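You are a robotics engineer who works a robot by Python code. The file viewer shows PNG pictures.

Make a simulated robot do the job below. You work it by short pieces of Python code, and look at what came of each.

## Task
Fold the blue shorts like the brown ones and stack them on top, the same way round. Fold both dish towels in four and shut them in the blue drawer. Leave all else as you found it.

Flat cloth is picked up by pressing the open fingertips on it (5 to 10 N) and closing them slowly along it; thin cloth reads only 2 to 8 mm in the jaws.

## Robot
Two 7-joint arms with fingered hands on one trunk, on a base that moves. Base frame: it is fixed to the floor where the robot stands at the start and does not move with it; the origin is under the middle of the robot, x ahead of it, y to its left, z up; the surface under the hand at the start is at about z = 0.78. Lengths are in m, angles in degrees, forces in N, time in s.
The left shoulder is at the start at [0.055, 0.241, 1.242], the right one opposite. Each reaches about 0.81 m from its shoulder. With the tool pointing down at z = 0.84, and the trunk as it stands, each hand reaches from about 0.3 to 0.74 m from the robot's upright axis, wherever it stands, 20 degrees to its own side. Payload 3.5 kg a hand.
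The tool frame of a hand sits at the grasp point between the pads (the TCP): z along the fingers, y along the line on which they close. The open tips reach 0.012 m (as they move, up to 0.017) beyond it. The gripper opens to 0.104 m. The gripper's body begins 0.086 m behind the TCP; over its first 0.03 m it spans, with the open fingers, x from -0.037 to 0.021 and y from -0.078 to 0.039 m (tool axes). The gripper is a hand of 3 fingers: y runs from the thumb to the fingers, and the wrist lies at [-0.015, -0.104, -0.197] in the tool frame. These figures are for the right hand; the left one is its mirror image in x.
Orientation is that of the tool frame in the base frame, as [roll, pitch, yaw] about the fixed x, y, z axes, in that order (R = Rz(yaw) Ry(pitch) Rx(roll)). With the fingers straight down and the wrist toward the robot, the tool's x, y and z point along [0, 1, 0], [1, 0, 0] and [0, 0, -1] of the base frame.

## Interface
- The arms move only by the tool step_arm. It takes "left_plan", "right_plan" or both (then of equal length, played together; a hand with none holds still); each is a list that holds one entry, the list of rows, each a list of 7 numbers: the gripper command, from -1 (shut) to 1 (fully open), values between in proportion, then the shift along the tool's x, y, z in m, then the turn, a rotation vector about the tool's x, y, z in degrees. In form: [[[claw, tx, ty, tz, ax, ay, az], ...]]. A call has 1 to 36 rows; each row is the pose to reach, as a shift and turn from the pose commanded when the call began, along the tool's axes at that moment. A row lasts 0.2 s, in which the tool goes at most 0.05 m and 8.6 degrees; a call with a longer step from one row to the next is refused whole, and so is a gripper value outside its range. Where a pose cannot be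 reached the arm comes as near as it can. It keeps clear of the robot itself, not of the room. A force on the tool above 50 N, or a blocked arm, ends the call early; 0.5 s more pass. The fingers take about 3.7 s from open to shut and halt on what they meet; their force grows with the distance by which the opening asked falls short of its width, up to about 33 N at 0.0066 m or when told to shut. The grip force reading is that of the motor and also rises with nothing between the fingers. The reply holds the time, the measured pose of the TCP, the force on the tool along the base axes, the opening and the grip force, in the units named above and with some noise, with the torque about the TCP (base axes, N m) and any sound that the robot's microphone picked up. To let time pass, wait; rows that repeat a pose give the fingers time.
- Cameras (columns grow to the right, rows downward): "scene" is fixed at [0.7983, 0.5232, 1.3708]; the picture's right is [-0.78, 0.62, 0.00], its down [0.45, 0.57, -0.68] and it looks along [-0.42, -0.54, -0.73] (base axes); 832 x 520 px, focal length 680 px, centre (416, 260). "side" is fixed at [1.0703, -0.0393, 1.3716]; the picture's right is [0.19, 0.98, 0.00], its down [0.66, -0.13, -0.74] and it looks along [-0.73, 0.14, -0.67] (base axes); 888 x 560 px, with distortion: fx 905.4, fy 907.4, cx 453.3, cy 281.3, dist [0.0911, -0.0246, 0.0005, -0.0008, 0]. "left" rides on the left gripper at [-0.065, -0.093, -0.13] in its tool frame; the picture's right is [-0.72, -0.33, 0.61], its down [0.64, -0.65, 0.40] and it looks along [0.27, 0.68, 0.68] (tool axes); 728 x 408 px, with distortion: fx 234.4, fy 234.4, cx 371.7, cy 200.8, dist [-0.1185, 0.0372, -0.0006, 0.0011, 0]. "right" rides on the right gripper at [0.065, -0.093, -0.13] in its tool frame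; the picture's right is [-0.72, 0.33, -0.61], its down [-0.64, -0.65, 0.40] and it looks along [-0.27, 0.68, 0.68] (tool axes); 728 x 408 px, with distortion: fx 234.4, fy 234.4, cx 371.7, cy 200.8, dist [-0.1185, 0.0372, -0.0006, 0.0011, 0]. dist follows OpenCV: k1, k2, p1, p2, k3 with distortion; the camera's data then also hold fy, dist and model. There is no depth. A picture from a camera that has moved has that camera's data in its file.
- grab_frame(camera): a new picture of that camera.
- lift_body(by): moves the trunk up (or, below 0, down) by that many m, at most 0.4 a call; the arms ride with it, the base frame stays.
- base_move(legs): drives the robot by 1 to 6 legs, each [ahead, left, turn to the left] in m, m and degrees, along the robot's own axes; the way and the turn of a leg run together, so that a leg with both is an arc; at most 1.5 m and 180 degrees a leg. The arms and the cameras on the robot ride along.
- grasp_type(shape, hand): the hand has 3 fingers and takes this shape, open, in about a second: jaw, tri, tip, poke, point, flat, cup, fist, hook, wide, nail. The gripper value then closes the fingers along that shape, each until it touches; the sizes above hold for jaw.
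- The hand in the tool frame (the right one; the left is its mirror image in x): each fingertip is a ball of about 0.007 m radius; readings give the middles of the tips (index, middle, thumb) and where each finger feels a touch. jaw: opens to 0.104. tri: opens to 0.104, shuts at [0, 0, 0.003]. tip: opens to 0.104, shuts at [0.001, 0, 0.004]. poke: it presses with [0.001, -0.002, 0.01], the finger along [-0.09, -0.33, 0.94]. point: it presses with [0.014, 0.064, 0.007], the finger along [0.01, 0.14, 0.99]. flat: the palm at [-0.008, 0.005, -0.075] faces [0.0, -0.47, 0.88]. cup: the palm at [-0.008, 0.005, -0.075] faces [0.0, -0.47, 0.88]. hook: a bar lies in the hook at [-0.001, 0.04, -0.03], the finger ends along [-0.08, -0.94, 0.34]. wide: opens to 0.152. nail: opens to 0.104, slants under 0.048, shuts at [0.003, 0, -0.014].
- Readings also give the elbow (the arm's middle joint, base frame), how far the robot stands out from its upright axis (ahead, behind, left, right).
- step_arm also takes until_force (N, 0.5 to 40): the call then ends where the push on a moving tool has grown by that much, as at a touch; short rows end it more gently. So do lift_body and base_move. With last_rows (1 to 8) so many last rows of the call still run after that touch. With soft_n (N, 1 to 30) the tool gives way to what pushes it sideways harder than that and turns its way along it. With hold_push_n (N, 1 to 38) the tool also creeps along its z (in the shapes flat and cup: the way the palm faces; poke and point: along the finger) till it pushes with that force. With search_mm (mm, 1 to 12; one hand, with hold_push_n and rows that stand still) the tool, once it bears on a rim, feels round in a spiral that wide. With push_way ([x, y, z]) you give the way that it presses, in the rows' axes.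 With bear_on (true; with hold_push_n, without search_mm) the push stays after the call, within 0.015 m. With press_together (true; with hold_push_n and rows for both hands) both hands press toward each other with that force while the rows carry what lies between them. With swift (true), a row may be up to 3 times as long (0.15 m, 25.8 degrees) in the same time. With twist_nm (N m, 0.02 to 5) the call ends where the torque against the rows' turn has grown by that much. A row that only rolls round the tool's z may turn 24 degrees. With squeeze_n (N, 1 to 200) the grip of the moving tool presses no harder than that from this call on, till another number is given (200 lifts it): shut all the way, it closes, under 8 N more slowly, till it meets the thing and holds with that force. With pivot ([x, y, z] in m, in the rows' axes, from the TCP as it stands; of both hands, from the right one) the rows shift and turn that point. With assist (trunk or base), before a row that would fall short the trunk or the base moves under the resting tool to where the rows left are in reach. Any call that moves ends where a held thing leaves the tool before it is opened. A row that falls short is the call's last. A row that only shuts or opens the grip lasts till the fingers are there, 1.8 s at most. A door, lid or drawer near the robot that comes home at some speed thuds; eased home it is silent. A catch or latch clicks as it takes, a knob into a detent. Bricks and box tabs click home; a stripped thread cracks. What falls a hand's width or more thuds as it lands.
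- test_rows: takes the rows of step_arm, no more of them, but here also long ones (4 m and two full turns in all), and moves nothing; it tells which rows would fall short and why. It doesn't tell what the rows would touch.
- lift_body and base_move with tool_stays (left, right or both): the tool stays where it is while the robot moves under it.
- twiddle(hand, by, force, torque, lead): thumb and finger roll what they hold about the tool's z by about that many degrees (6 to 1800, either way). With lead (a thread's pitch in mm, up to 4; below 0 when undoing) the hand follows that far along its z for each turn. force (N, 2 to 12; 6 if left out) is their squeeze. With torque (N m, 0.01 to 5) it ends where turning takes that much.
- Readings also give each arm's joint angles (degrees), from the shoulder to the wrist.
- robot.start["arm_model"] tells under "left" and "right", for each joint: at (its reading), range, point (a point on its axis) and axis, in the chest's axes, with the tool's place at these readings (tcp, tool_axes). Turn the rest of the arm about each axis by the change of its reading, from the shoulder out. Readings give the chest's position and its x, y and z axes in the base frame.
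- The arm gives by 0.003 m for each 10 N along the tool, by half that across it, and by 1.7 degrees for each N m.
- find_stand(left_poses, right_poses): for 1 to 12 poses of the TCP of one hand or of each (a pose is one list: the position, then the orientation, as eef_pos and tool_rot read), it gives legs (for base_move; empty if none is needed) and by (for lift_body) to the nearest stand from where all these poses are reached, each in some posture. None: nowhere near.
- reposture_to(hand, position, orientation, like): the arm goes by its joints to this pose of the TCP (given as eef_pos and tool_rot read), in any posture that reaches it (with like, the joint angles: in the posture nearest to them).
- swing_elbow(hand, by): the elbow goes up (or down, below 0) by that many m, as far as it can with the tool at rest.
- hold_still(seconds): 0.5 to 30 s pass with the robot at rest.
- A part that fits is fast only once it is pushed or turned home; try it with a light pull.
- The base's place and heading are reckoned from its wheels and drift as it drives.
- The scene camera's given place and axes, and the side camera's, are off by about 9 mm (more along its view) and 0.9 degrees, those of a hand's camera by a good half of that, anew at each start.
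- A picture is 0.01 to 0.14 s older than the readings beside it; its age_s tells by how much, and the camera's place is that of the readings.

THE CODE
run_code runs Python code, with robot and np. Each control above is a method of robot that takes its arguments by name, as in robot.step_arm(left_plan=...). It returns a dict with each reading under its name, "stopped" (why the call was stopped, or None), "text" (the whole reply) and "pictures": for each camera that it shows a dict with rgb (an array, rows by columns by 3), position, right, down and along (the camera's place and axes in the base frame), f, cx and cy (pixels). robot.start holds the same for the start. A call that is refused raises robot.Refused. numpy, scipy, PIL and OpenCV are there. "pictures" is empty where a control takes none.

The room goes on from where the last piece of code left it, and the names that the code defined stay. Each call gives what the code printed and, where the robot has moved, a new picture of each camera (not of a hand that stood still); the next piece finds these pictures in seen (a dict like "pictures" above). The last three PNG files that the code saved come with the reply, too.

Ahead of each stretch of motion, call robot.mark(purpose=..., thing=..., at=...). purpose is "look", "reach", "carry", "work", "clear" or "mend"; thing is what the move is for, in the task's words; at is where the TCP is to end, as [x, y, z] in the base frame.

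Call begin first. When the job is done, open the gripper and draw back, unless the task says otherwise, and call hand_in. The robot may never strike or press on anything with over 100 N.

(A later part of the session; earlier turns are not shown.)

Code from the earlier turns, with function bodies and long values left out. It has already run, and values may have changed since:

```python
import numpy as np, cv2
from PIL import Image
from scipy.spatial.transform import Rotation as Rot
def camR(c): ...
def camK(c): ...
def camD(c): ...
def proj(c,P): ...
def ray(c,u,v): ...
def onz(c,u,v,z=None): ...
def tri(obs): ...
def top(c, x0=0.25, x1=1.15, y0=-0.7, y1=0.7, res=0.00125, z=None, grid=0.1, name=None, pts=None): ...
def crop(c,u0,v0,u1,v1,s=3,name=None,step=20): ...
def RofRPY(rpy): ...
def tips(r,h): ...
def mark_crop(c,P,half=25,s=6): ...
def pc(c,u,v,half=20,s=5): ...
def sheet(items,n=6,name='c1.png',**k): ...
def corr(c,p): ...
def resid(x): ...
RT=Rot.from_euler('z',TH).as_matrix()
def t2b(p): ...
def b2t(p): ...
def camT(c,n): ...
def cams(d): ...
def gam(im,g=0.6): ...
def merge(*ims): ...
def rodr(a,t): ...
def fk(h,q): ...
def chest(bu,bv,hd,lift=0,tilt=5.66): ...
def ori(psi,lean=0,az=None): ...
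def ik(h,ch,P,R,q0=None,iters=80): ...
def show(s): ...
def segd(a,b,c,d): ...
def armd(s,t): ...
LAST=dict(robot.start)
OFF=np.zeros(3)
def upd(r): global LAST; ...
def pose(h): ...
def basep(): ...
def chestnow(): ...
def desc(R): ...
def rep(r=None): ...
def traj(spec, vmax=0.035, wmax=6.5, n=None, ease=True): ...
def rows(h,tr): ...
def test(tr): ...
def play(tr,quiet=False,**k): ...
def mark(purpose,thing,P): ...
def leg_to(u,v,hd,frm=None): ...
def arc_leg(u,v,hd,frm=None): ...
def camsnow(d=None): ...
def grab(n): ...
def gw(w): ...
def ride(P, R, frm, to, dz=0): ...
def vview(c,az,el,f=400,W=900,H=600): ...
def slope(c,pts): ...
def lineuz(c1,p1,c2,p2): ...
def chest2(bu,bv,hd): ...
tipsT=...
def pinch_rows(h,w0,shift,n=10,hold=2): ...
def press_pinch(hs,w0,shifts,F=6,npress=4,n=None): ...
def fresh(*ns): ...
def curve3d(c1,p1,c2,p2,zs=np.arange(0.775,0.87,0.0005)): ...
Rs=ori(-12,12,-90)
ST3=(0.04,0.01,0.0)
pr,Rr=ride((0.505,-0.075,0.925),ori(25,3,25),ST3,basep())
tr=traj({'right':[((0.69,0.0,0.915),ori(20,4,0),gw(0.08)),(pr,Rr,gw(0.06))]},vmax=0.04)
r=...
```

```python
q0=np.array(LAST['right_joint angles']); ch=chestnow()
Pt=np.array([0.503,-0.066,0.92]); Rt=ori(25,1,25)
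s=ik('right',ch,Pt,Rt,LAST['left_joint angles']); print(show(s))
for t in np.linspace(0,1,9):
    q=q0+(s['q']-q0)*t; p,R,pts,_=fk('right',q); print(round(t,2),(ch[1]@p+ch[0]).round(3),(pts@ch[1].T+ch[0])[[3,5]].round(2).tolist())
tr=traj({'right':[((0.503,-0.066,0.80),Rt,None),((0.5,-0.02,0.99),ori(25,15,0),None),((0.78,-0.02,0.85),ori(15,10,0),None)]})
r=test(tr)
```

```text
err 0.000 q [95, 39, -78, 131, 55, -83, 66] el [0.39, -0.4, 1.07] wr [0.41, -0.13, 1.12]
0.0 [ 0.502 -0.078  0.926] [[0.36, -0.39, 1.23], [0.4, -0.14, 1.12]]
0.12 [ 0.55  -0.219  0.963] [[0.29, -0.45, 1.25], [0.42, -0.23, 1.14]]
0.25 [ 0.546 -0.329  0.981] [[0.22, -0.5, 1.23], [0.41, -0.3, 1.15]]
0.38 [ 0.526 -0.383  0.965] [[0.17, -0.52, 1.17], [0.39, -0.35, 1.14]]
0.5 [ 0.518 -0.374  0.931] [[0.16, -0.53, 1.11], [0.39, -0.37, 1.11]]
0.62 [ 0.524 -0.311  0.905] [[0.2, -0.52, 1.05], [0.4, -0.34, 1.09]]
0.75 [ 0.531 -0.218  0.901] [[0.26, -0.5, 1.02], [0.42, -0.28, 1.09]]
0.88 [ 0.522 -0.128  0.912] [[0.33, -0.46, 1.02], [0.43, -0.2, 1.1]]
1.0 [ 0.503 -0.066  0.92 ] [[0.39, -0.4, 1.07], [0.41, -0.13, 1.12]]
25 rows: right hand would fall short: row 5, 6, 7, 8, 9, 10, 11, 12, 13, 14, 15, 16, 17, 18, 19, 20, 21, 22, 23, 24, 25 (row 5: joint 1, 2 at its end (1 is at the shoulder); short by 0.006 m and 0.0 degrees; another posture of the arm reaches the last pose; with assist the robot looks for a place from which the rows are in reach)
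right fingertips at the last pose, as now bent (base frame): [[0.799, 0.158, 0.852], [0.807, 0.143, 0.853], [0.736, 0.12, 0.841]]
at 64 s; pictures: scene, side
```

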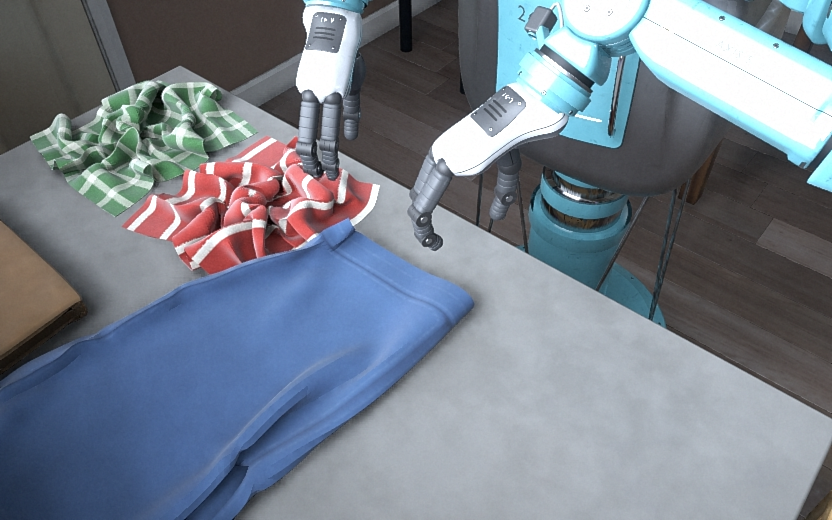

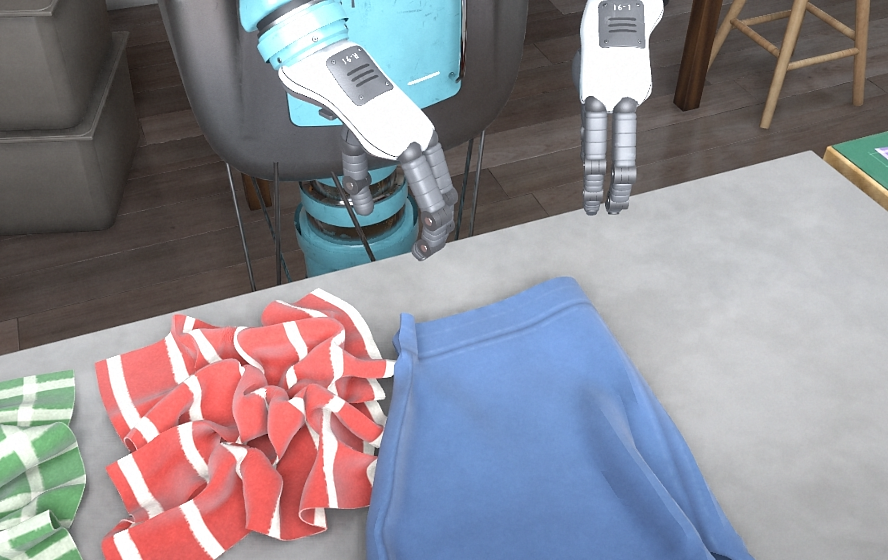

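```python
def repost(h,P,R,like):
    return upd(robot.reposture_to(hand=h,position=t2b(np.array(P)-OFF).tolist(),orientation=Rot.from_matrix(RT@R).as_euler('xyz',degrees=True).tolist(),like=[float(a) for a in like]))
mark('mend','blue shorts',Pt)
try:
    r=repost('right',(0.503,-0.068,0.925),Rt,s['q']); rep(r)
except robot.Refused as e: print('refused',e)
```

```text
stopped: None | clock 68.2
  left [0.5069, 0.0927, 0.9263] (np.float64(-22.6), np.float64(4.0), -24) w 0.0591 g 0.0 F [-0.8, 0.3, -0.1] el [0.39, 0.43, 1.07] q [95, 42, -78, 135, 52, -84, 69]
  right [0.5024, -0.0681, 0.9247] (np.float64(25.1), np.float64(0.9), 25) w 0.0594 g 0.0 F [0.1, -0.0, 0.2] el [0.39, -0.4, 1.07] q [95, 39, -77, 131, 56, -84, 65]
  base [0.043, 0.011, -0.4] chest [0.122, 0.009, 1.104] tilt 12.9 [-0.198, 0.556]
at 68 s; pictures: scene, right, side
```

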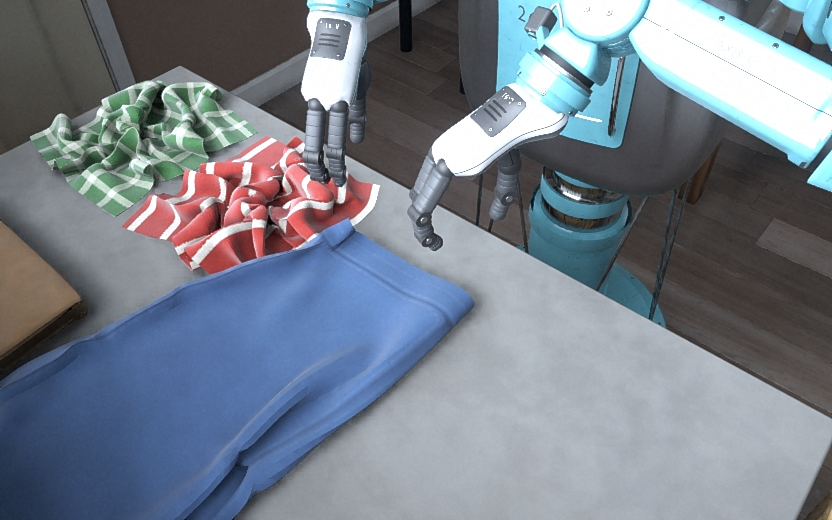

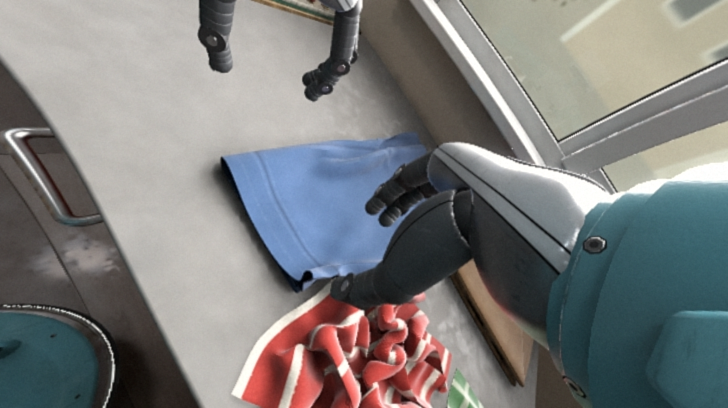

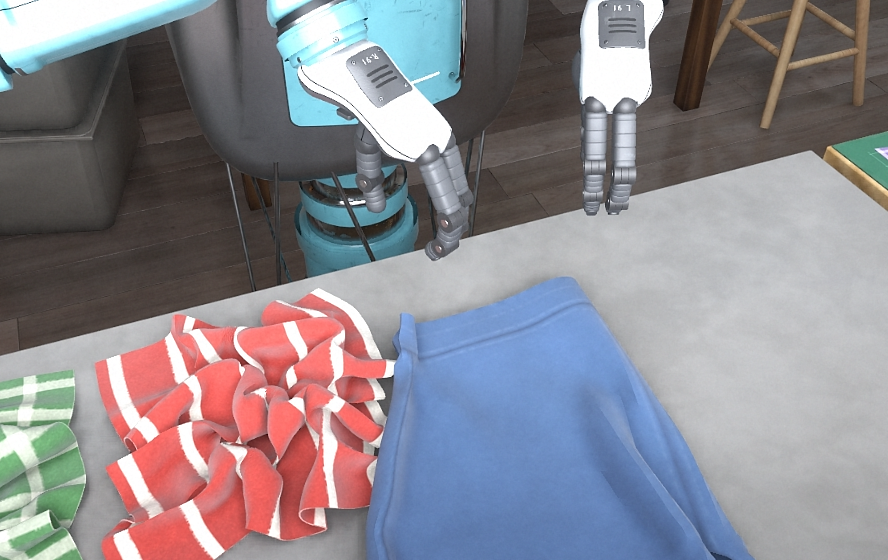

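```python
Lg=np.array([0.504,0.073,0.799]); Rg=np.array([0.504,-0.058,0.799])
w0=0.056
tr=traj({'left':[(Lg+[0,0,0.04],ori(-20,0.5,-20),gw(w0)),(Lg,None,None)],'right':[(Rg+[0,0,0.04],ori(20,0.5,20),gw(w0)),(Rg,None,None)]},vmax=0.025)
r=test(tr)
if 'short' not in r['text']:
    mark('reach','blue shorts',Rg)
    r=play(tr); print(tipsT('left').round(4),tipsT('right').round(4))
    C=fresh()
    Image.fromarray(gam(np.hstack([crop(C['side'],370,230,620,400,s=3),crop(C['scene'],300,180,520,350,s=3)]),0.8)).save('c1.png')
    Image.fromarray(gam(np.hstack([crop(C['left'],310,150,490,330,s=3),crop(C['right'],270,150,450,330,s=3)]))).save('c2.png')
```

```text
7 rows: every row is in reach
left fingertips at the last pose, as now bent (base frame): [[0.515, 0.161, 0.796], [0.518, 0.178, 0.796], [0.443, 0.178, 0.796]]
right fingertips at the last pose, as now bent (base frame): [[0.535, 0.068, 0.796], [0.544, 0.054, 0.796], [0.475, 0.025, 0.796]]
stopped: None | clock 69.9
  left joints allow a turn about the tool's z of : [230.0, -100.0]
  right joints allow a turn about the tool's z of : [100.0, -230.0]
  left [0.5045, 0.0726, 0.7997] (np.float64(-20.1), np.float64(0.8), -43) w 0.0552 g 0.1 F [-0.7, -0.2, 1.0] el [0.39, 0.4, 1.0] q [81, 36, -90, 127, 33, -78, 74]
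  right [0.5045, -0.0578, 0.799] (np.float64(20.0), np.float64(0.7), 20) w 0.0561 g 0.0 F [0.1, 0.2, 0.3] el [0.38, -0.39, 1.0] q [81, 36, -89, 126, 33, -78, 73]
  base [0.043, 0.011, -0.4] chest [0.122, 0.009, 1.104] tilt 12.9 [-0.198, 0.556]
[[0.5343 0.0548 0.7958]
 [0.5409 0.0705 0.7952]
 [0.4718 0.085  0.7968]] [[ 0.5355 -0.0402  0.7953]
 [ 0.5412 -0.0561  0.7951]
 [ 0.4701 -0.0703  0.7956]]
at 70 s; pictures: scene, right, left, side, c1.png, c2.png
```

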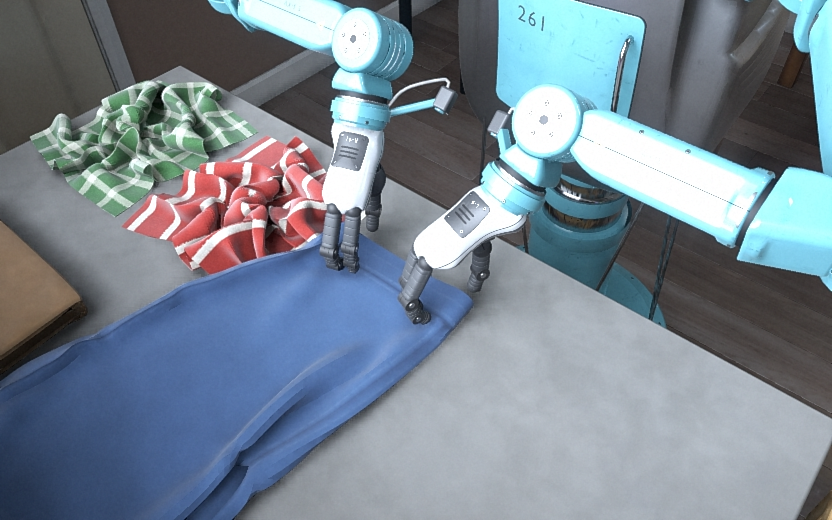

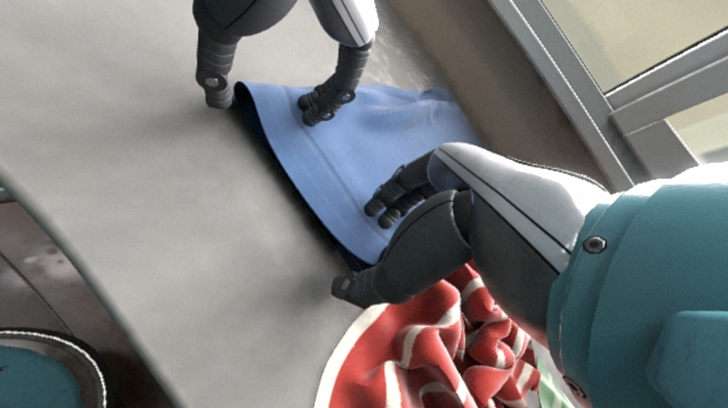

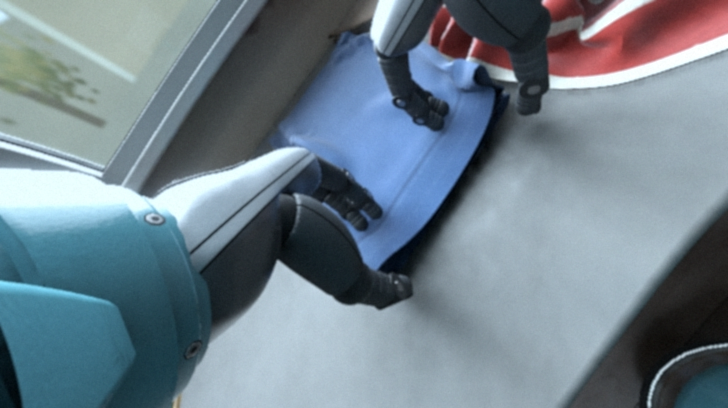

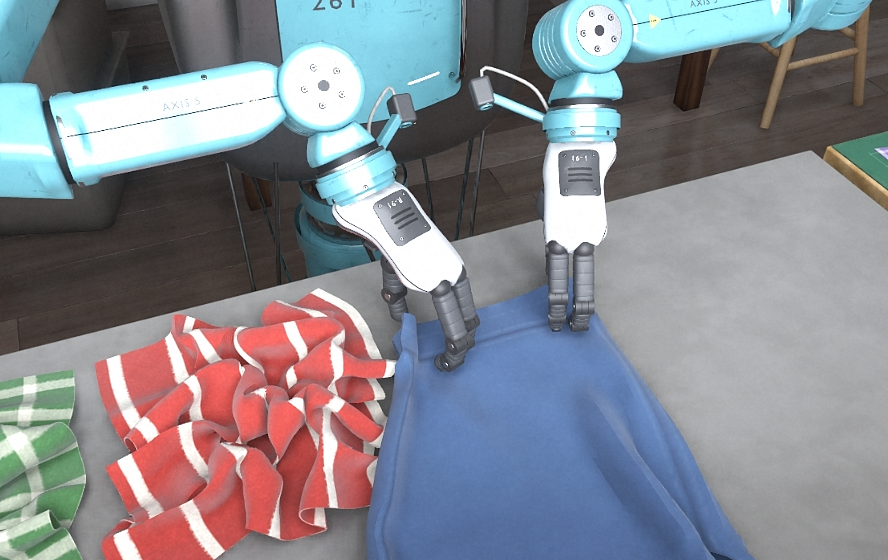

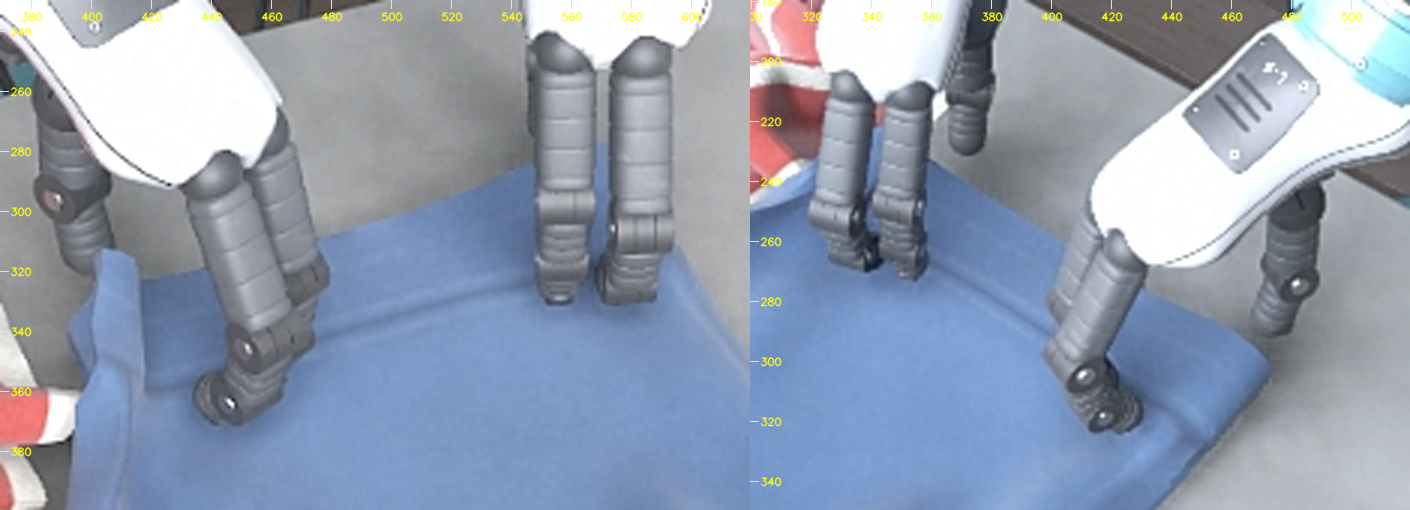

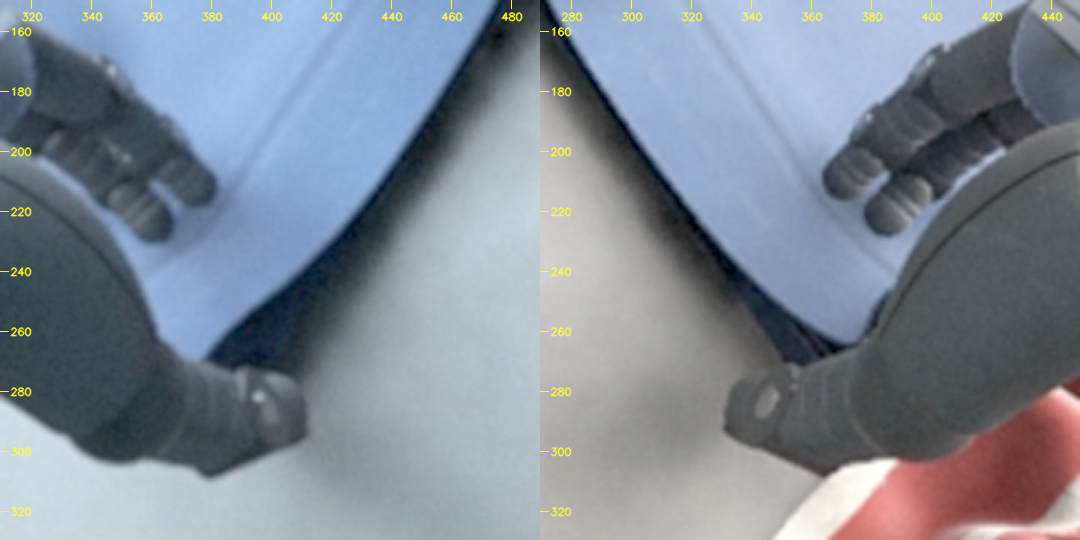

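```python
mark('work','blue shorts',Rg)
r=press_pinch(['left','right'],w0,[0.016,0.016],F=7,npress=5)
C=fresh()
Image.fromarray(gam(np.hstack([crop(C['side'],370,230,620,400,s=3),crop(C['scene'],300,180,520,350,s=3)]),0.8)).save('c1.png')
Image.fromarray(gam(np.hstack([crop(C['left'],310,150,490,330,s=3),crop(C['right'],270,150,450,330,s=3)]),0.5)).save('c2.png')
```

```text
stopped: None | clock 74.4
  left_mean force : [-0.36, -1.5, 6.85]
  right_mean force : [-1.94, -0.04, 6.92]
  left joints allow a turn about the tool's z of : [220.0, -110.0]
  right joints allow a turn about the tool's z of : [110.0, -220.0]
  left [0.5186, 0.0661, 0.7968] (np.float64(-20.2), np.float64(1.1), -35) w 0.0015 g 26.8 F [-1.2, -1.4, 6.9] el [0.39, 0.4, 1.0] q [81, 35, -89, 123, 33, -77, 73]
  right [0.5186, -0.0512, 0.796] (np.float64(20.1), np.float64(1.0), 31) w 0.0087 g 33.0 F [-2.0, 1.3, 6.5] el [0.38, -0.38, 1.0] q [81, 34, -88, 122, 33, -76, 72]
  base [0.043, 0.011, -0.3] chest [0.121, 0.009, 1.104] tilt 12.9 [-0.198, 0.556]
left tips tool [[-0.0061, 0.0157, 0.004], [0.0114, 0.017, 0.0039], [-0.0013, -0.0021, 0.0045]] 
 [[0.5313, 0.0549, 0.7931], [0.5385, 0.0709, 0.7932], [0.5162, 0.0656, 0.7923]]
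right tips tool [[0.0069, 0.0146, 0.0039], [-0.0103, 0.0104, 0.0018], [0.0022, 0.001, -0.0022]] 
 [[0.53, -0.0397, 0.7924], [0.5319, -0.0573, 0.7943], [0.5187, -0.0488, 0.7982]]
at 75 s; pictures: scene, right, left, side, c1.png, c2.png
```

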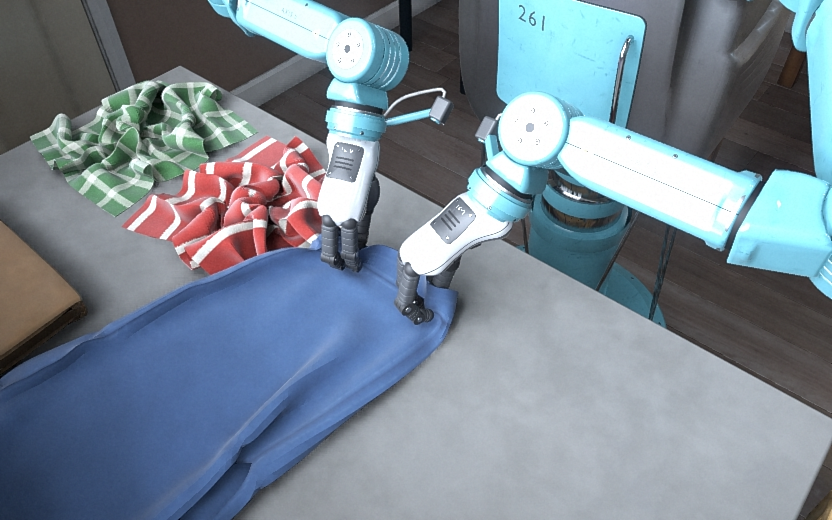

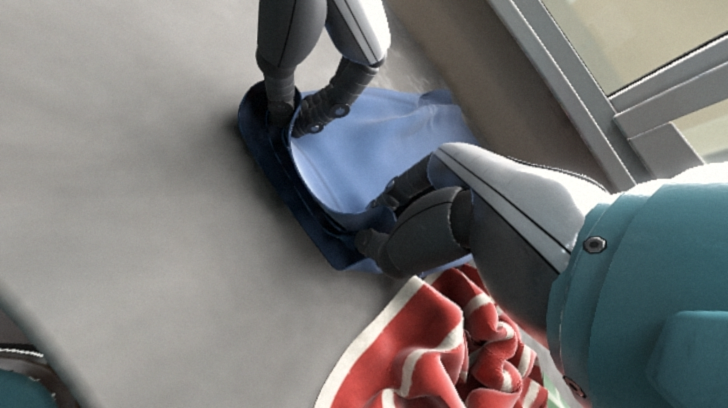

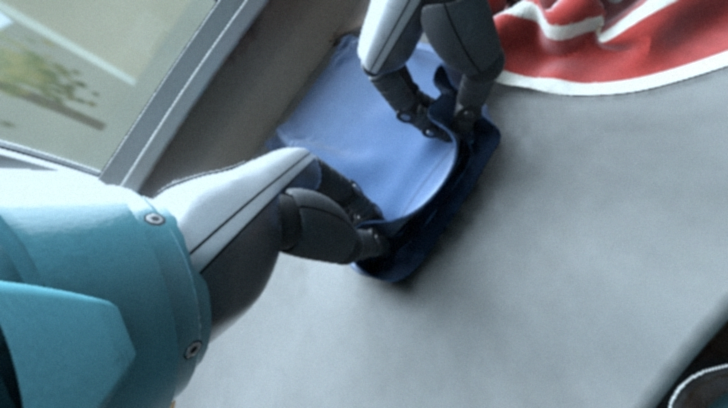

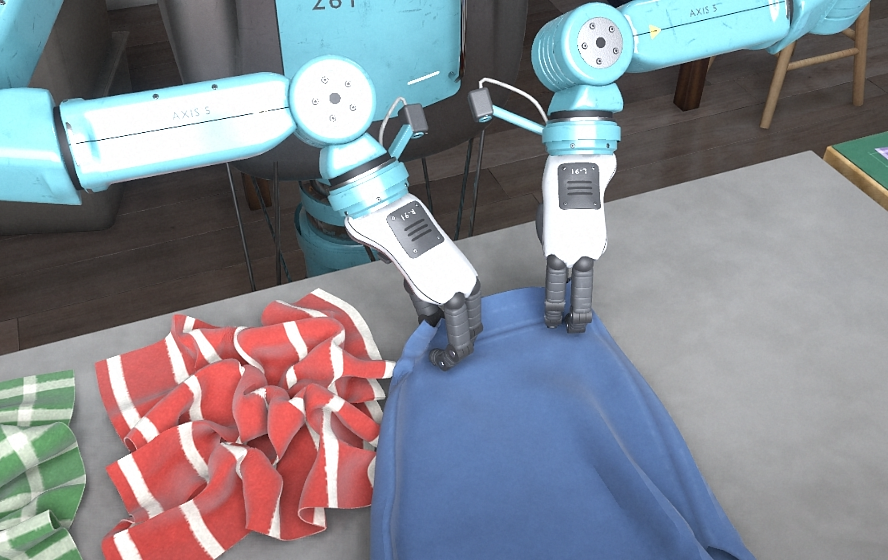

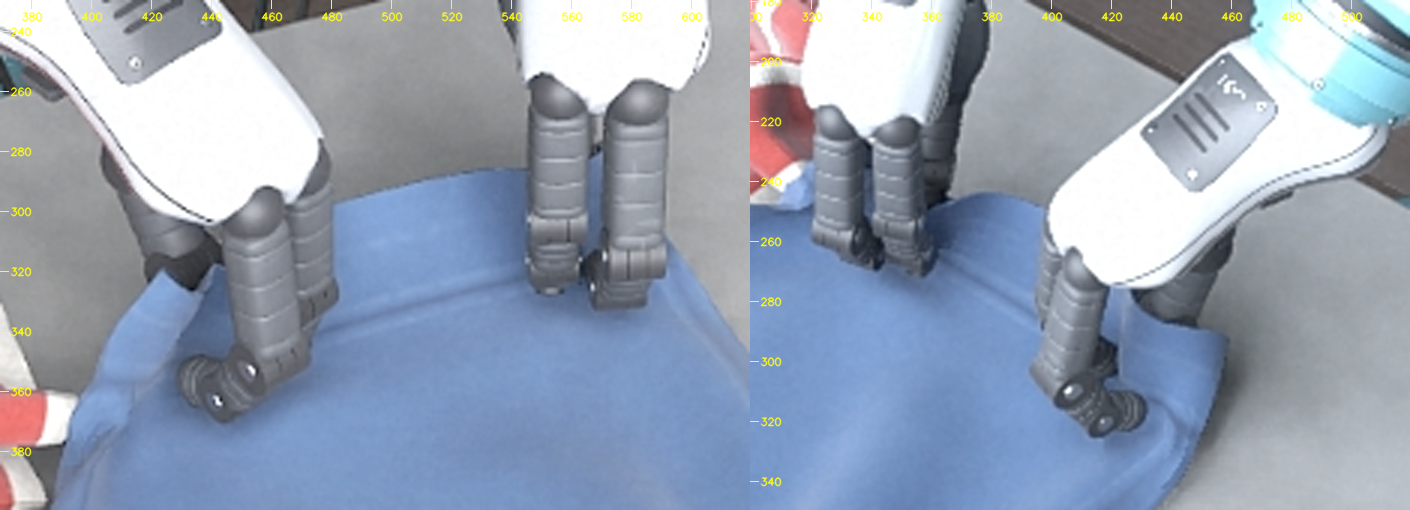

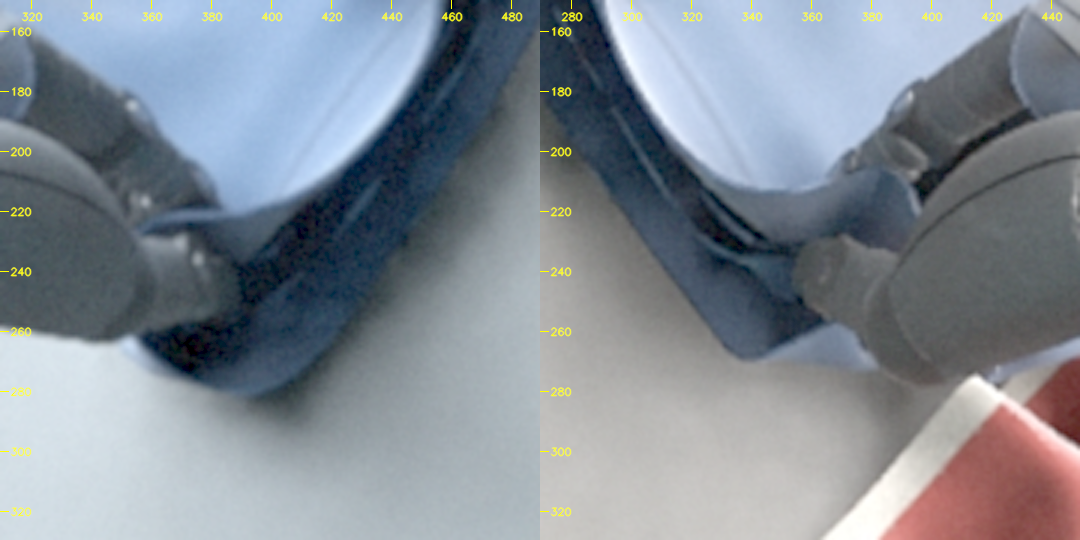

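```python
def both(u,vc,z,sep,toe,lean,g=None,az=0):
    return ((u,vc+sep/2,z),ori(-toe,lean,az),g),((u,vc-sep/2,z),ori(toe,lean,az),g)
def two(*ws): return {'left':[w[0] for w in ws],'right':[w[1] for w in ws]}
tr=traj(two(both(0.515,0.018,0.85,0.119,20,3),both(0.512,0.045,0.92,0.121,20,8),both(0.52,0.06,0.975,0.121,20,12)),vmax=0.022)
r=test(tr)
if 'short' not in r['text']:
    mark('work','blue shorts',(0.52,0.0,0.975))
    r=play(tr)
    C=fresh()
    kw=dict(x0=0.35,x1=1.05,y0=-0.35,y1=0.3,res=0.001,grid=0.05,z=0.786)
    Image.fromarray(gam(top(C['scene'],**kw),0.7)).save('c1.png')
    Image.fromarray(gam(np.hstack([C['left']['rgb'],C['right']['rgb']]),0.5)).save('c2.png')
```

```text
11 rows: every row is in reach
left fingertips at the last pose, as now bent (base frame): [[0.5, 0.214, 0.97], [0.503, 0.231, 0.972], [0.49, 0.224, 0.97]]
right fingertips at the last pose, as now bent (base frame): [[0.522, 0.116, 0.969], [0.526, 0.099, 0.972], [0.512, 0.106, 0.973]]
stopped: None | clock 77.9
  left joints allow a turn about the tool's z of : [230.0, -100.0]
  right joints allow a turn about the tool's z of : [100.0, -230.0]
  left [0.5217, 0.1202, 0.9715] (np.float64(-19.8), np.float64(11.4), 2) w 0.0027 g 33.6 F [-0.4, -1.9, -1.3] el [0.38, 0.44, 1.09] q [99, 46, -74, 138, 52, -88, 68]
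  right [0.5227, -0.0011, 0.9708] (np.float64(19.9), np.float64(11.3), -2) w 0.0075 g 33.4 F [0.4, 0.9, -1.1] el [0.43, -0.32, 1.08] q [98, 22, -76, 126, 46, -97, 74]
  base [0.043, 0.011, -0.4] chest [0.123, 0.009, 1.103] tilt 13.0 [-0.198, 0.556]
at 78 s; pictures: scene, right, left, side, c1.png, c2.png
```

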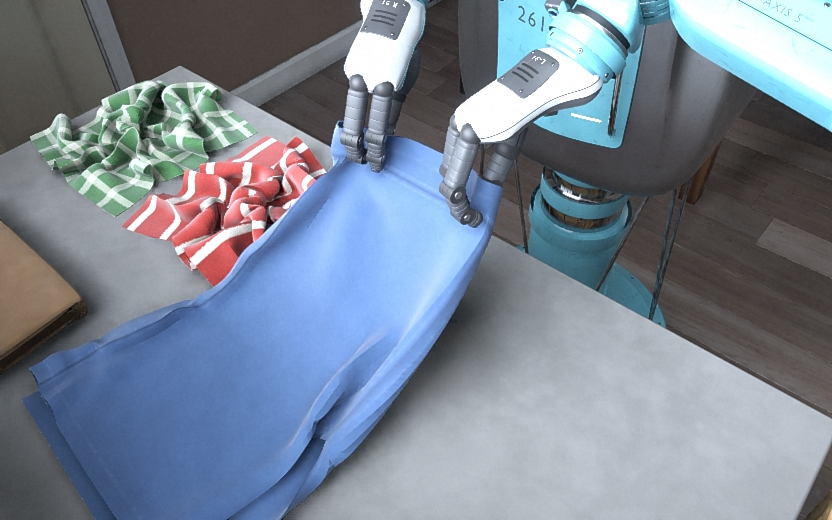

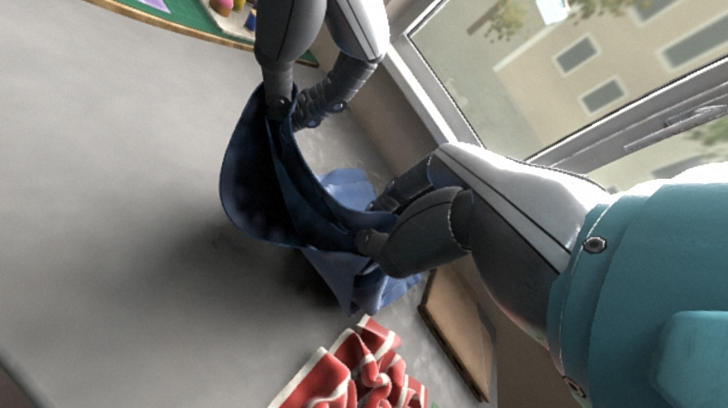

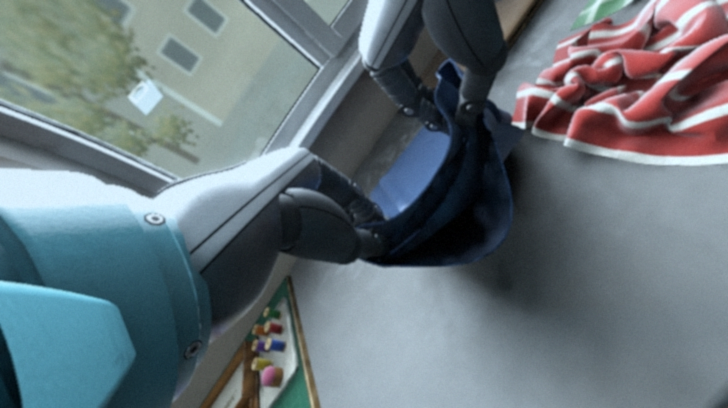

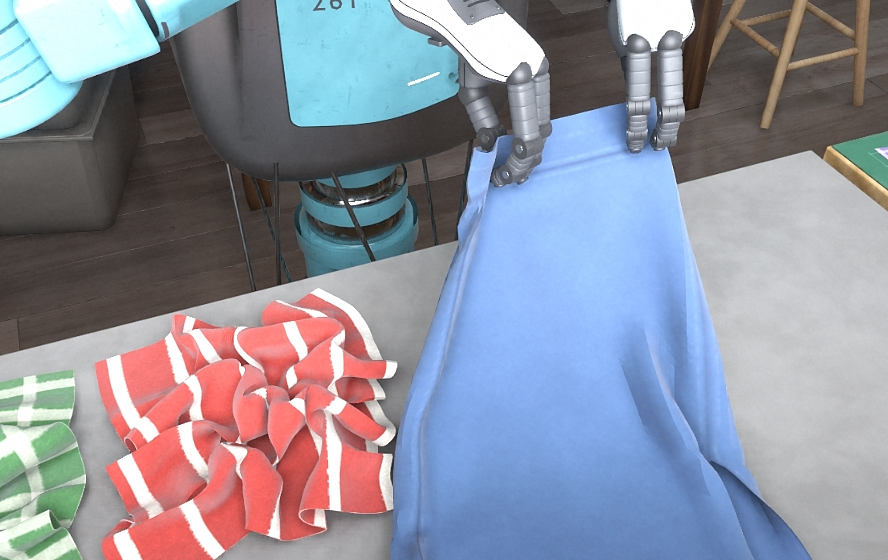

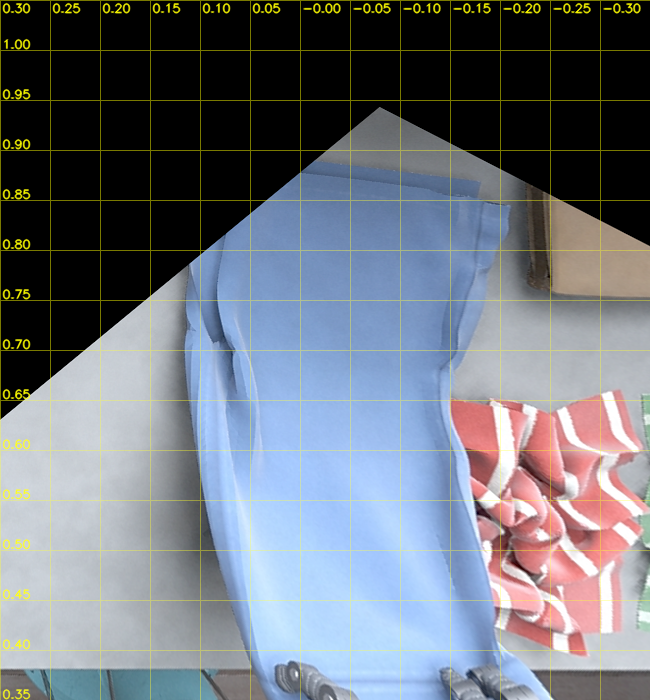

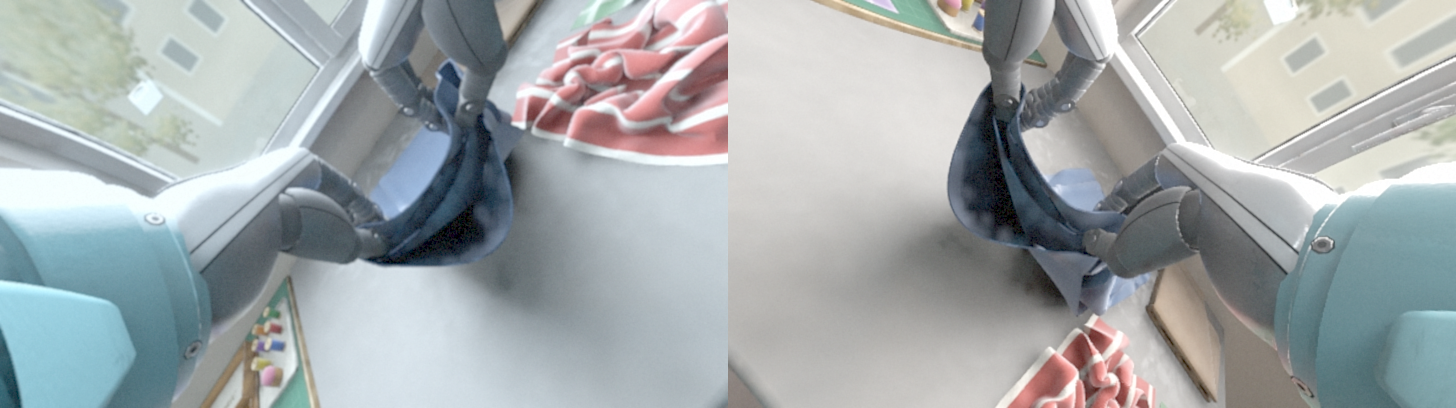

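```python
ST4=(0.128,-0.005,-1.0)
mark('work','blue shorts',(0.86,-0.053,0.83))
r=upd(robot.base_move(legs=[arc_leg(*ST4)])); rep(r)
def both2(u,vc,z,sep,toe,lean,rot,g=None):
    a=np.radians(rot); d=np.array([-np.sin(a),np.cos(a),0])*sep/2; c=np.array([u,vc,z])
    return (c+d,ori(rot-toe,lean,rot),g),(c-d,ori(rot+toe,lean,rot),g)
tr=traj(two(both2(0.68,0.034,0.952,0.124,19,8,-3),both2(0.765,0.023,0.915,0.126,17,3,-5),both2(0.825,0.015,0.865,0.128,15,0,-6),both2(0.85,0.012,0.835,0.128,15,0,-6)),vmax=0.025)
r2=test(tr)
if 'short' not in r2['text'] and not r['stopped']:
    r=play(tr)
    C=fresh()
    kw=dict(x0=0.5,x1=1.05,y0=-0.35,y1=0.3,res=0.001,grid=0.05,z=0.79)
    Image.fromarray(gam(np.hstack([top(C['scene'],**kw),top(C['side'],**kw)]),0.7)).save('c1.png')
    Image.fromarray(gam(np.hstack([top(C['left'],**kw),top(C['right'],**kw)]),0.5)).save('c2.png')
```

```text
stopped: None | clock 79.3
  left [0.6093, 0.0984, 0.9716] (np.float64(-20.5), np.float64(11.3), 1) w 0.0027 g 33.2 F [-0.8, -1.0, -0.9] el [0.47, 0.42, 1.09] q [99, 46, -74, 138, 52, -88, 68]
  right [0.6085, -0.0223, 0.9701] (np.float64(19.2), np.float64(11.5), -3) w 0.0075 g 33.4 F [0.3, 1.0, -0.7] el [0.51, -0.34, 1.08] q [98, 22, -76, 126, 46, -97, 74]
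  base [0.126, -0.008, -1.6] chest [0.209, -0.008, 1.103] tilt 13.0 [-0.197, 0.557]
15 rows: every row is in reach
left fingertips at the last pose, as now bent (base frame): [[0.836, 0.235, 0.832], [0.84, 0.253, 0.833], [0.826, 0.246, 0.834]]
right fingertips at the last pose, as now bent (base frame): [[0.847, 0.128, 0.832], [0.849, 0.11, 0.834], [0.837, 0.12, 0.838]]
stopped: None | clock 83.6
  left joints allow a turn about the tool's z of : [30.0, -60.0]
  right joints allow a turn about the tool's z of : [40.0, -40.0]
  left [0.8561, 0.0741, 0.8352] (np.float64(-21.2), np.float64(0.3), -111) w 0.0027 g 33.2 F [-1.1, -3.6, 0.2] el [0.53, 0.27, 1.04] q [90, 15, -76, 53, 62, -55, 20]
  right [0.843, -0.0501, 0.8356] (np.float64(9.1), np.float64(0.3), 28) w 0.0042 g 32.8 F [0.2, 3.7, -0.2] el [0.52, -0.25, 1.03] q [90, 5, -76, 51, 49, -61, 40]
  base [0.127, -0.008, -1.6] chest [0.209, -0.008, 1.104] tilt 12.9 [-0.197, 0.557]
at 84 s; pictures: scene, right, left, side, c1.png, c2.png
```

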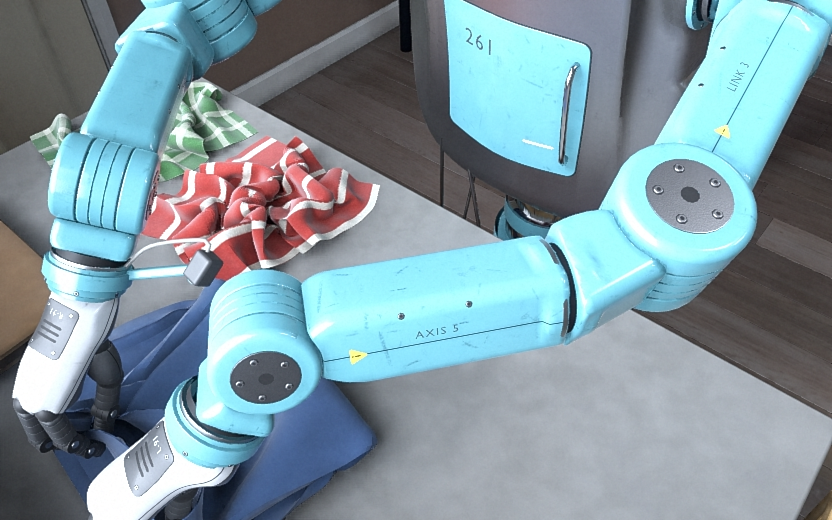

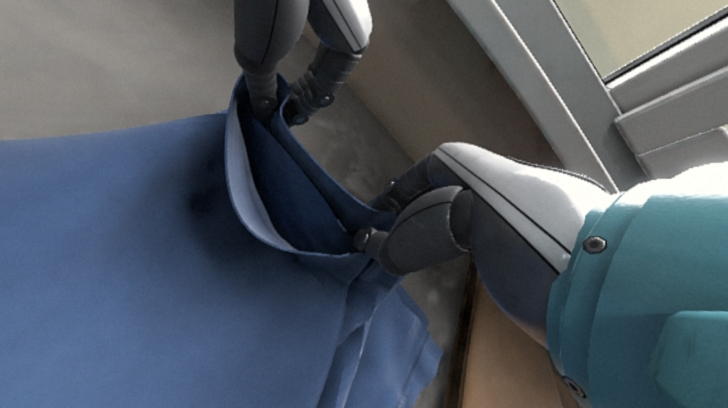

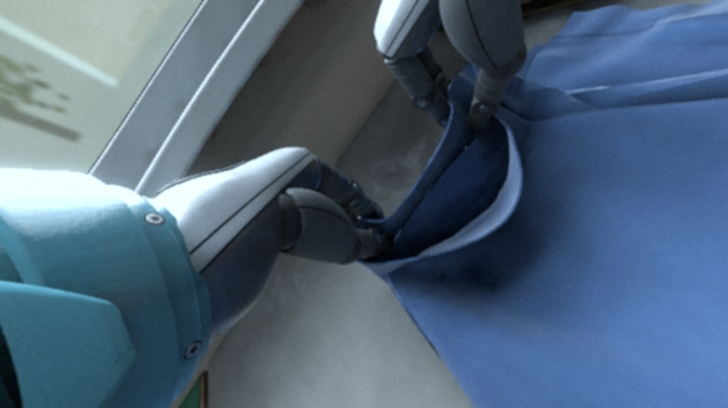

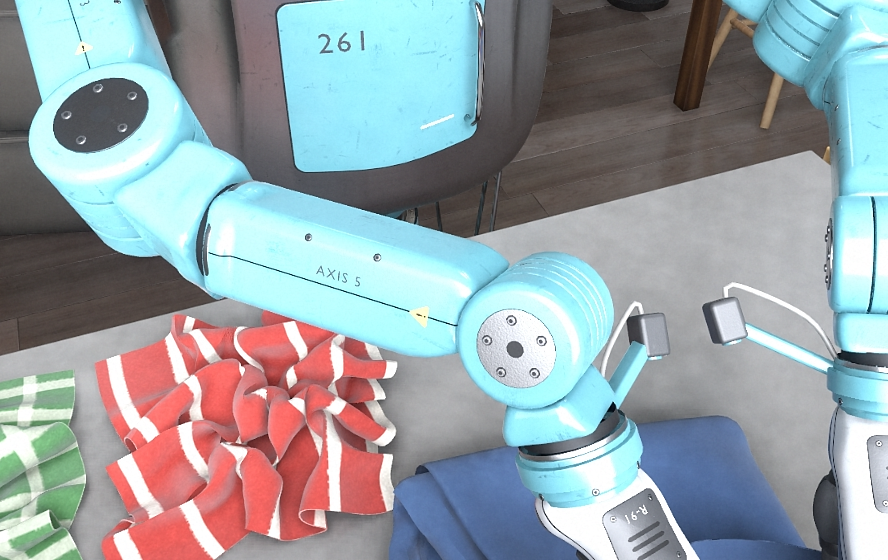

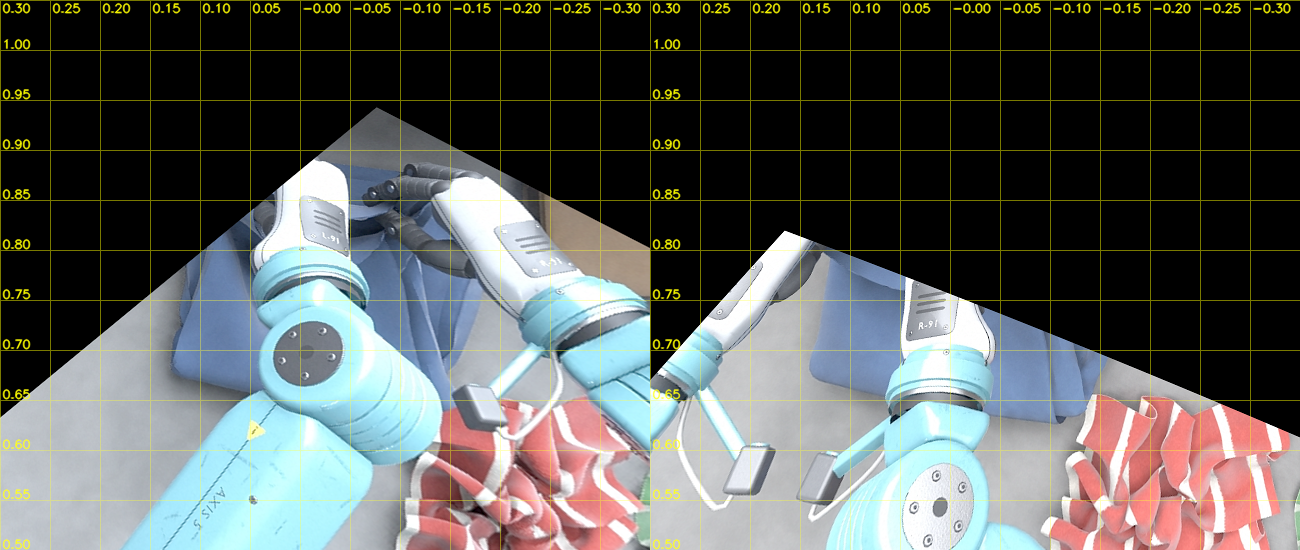

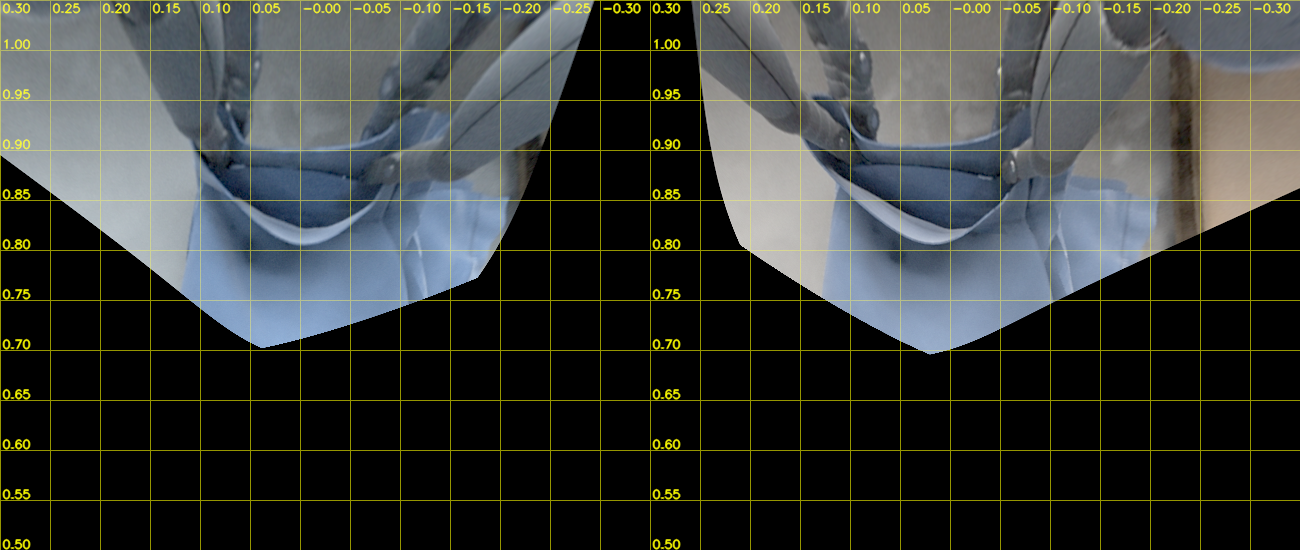

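```python
tr=traj(two(both2(0.865,0.009,0.818,0.122,15,0,-7),both2(0.872,0.008,0.808,0.122,15,0,-8)),vmax=0.012)
r2=test(tr)
if 'short' not in r2['text']:
    r=play(tr)
    tr=traj(two(both2(0.879,0.007,0.809,0.126,15,2,-8,gw(0.02)),both2(0.90,0.004,0.812,0.134,14,7,-8,gw(0.026)),both2(0.93,0.0,0.822,0.14,12,17,-8,gw(0.026)),both2(0.93,0.0,0.875,0.17,12,20,-8,gw(0.03))),vmax=0.016)
    r2=test(tr)
    if 'short' not in r2['text']:
        mark('clear','blue shorts',(0.92,-0.085,0.875))
        r=play(tr)
    C=fresh()
    kw=dict(x0=0.5,x1=1.05,y0=-0.35,y1=0.3,res=0.001,grid=0.05,z=0.795)
    Image.fromarray(gam(np.hstack([top(C['left'],**kw),top(C['right'],**kw)]),0.5)).save('c2.png')
```

```text
5 rows: every row is in reach
left fingertips at the last pose, as now bent (base frame): [[0.861, 0.235, 0.804], [0.865, 0.252, 0.806], [0.852, 0.246, 0.806]]
right fingertips at the last pose, as now bent (base frame): [[0.868, 0.13, 0.803], [0.868, 0.11, 0.805], [0.858, 0.122, 0.809]]
stopped: None | clock 85.1
  left joints allow a turn about the tool's z of : [0.0, -40.0]
  right joints allow a turn about the tool's z of : [20.0, -20.0]
  left [0.8807, 0.0692, 0.8084] (np.float64(-22.8), np.float64(0.3), 49) w 0.0027 g 33.2 F [-2.1, -2.1, 0.6] el [0.53, 0.22, 1.04] q [89, 4, -74, 30, 67, -49, 4]
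  right [0.8635, -0.0537, 0.8087] (np.float64(6.9), np.float64(0.2), -110) w 0.0033 g 32.8 F [-0.1, 1.9, 0.9] el [0.52, -0.21, 1.04] q [90, -3, -81, 33, 55, -53, 35]
  base [0.127, -0.008, -1.6] chest [0.208, -0.008, 1.104] tilt 12.9 [-0.197, 0.557]
13 rows: every row is in reach
left fingertips at the last pose, as now bent (base frame): [[0.919, 0.262, 0.875], [0.922, 0.28, 0.878], [0.909, 0.272, 0.874]]
right fingertips at the last pose, as now bent (base frame): [[0.929, 0.111, 0.874], [0.928, 0.091, 0.875], [0.917, 0.104, 0.876]]
stopped: None | clock 89.1
  left joints allow a turn about the tool's z of : [0.0, -50.0]
  right joints allow a turn about the tool's z of : [30.0, -20.0]
  left [0.9422, 0.083, 0.8753] (np.float64(-20.2), np.float64(20.1), -8) w 0.0297 g 0.2 F [-0.7, -2.8, -1.6] el [0.53, 0.25, 1.04] q [91, 10, -75, 38, 55, -33, 16]
  right [0.9186, -0.084, 0.8745] (np.float64(4.0), np.float64(19.9), -8) w 0.0312 g 0.1 F [0.2, 2.4, -1.1] el [0.52, -0.25, 1.06] q [94, 5, -88, 45, 36, -46, 56]
  base [0.127, -0.008, -1.6] chest [0.209, -0.008, 1.104] tilt 12.9 [-0.197, 0.557]
at 90 s; pictures: scene, right, left, side, c2.png
```

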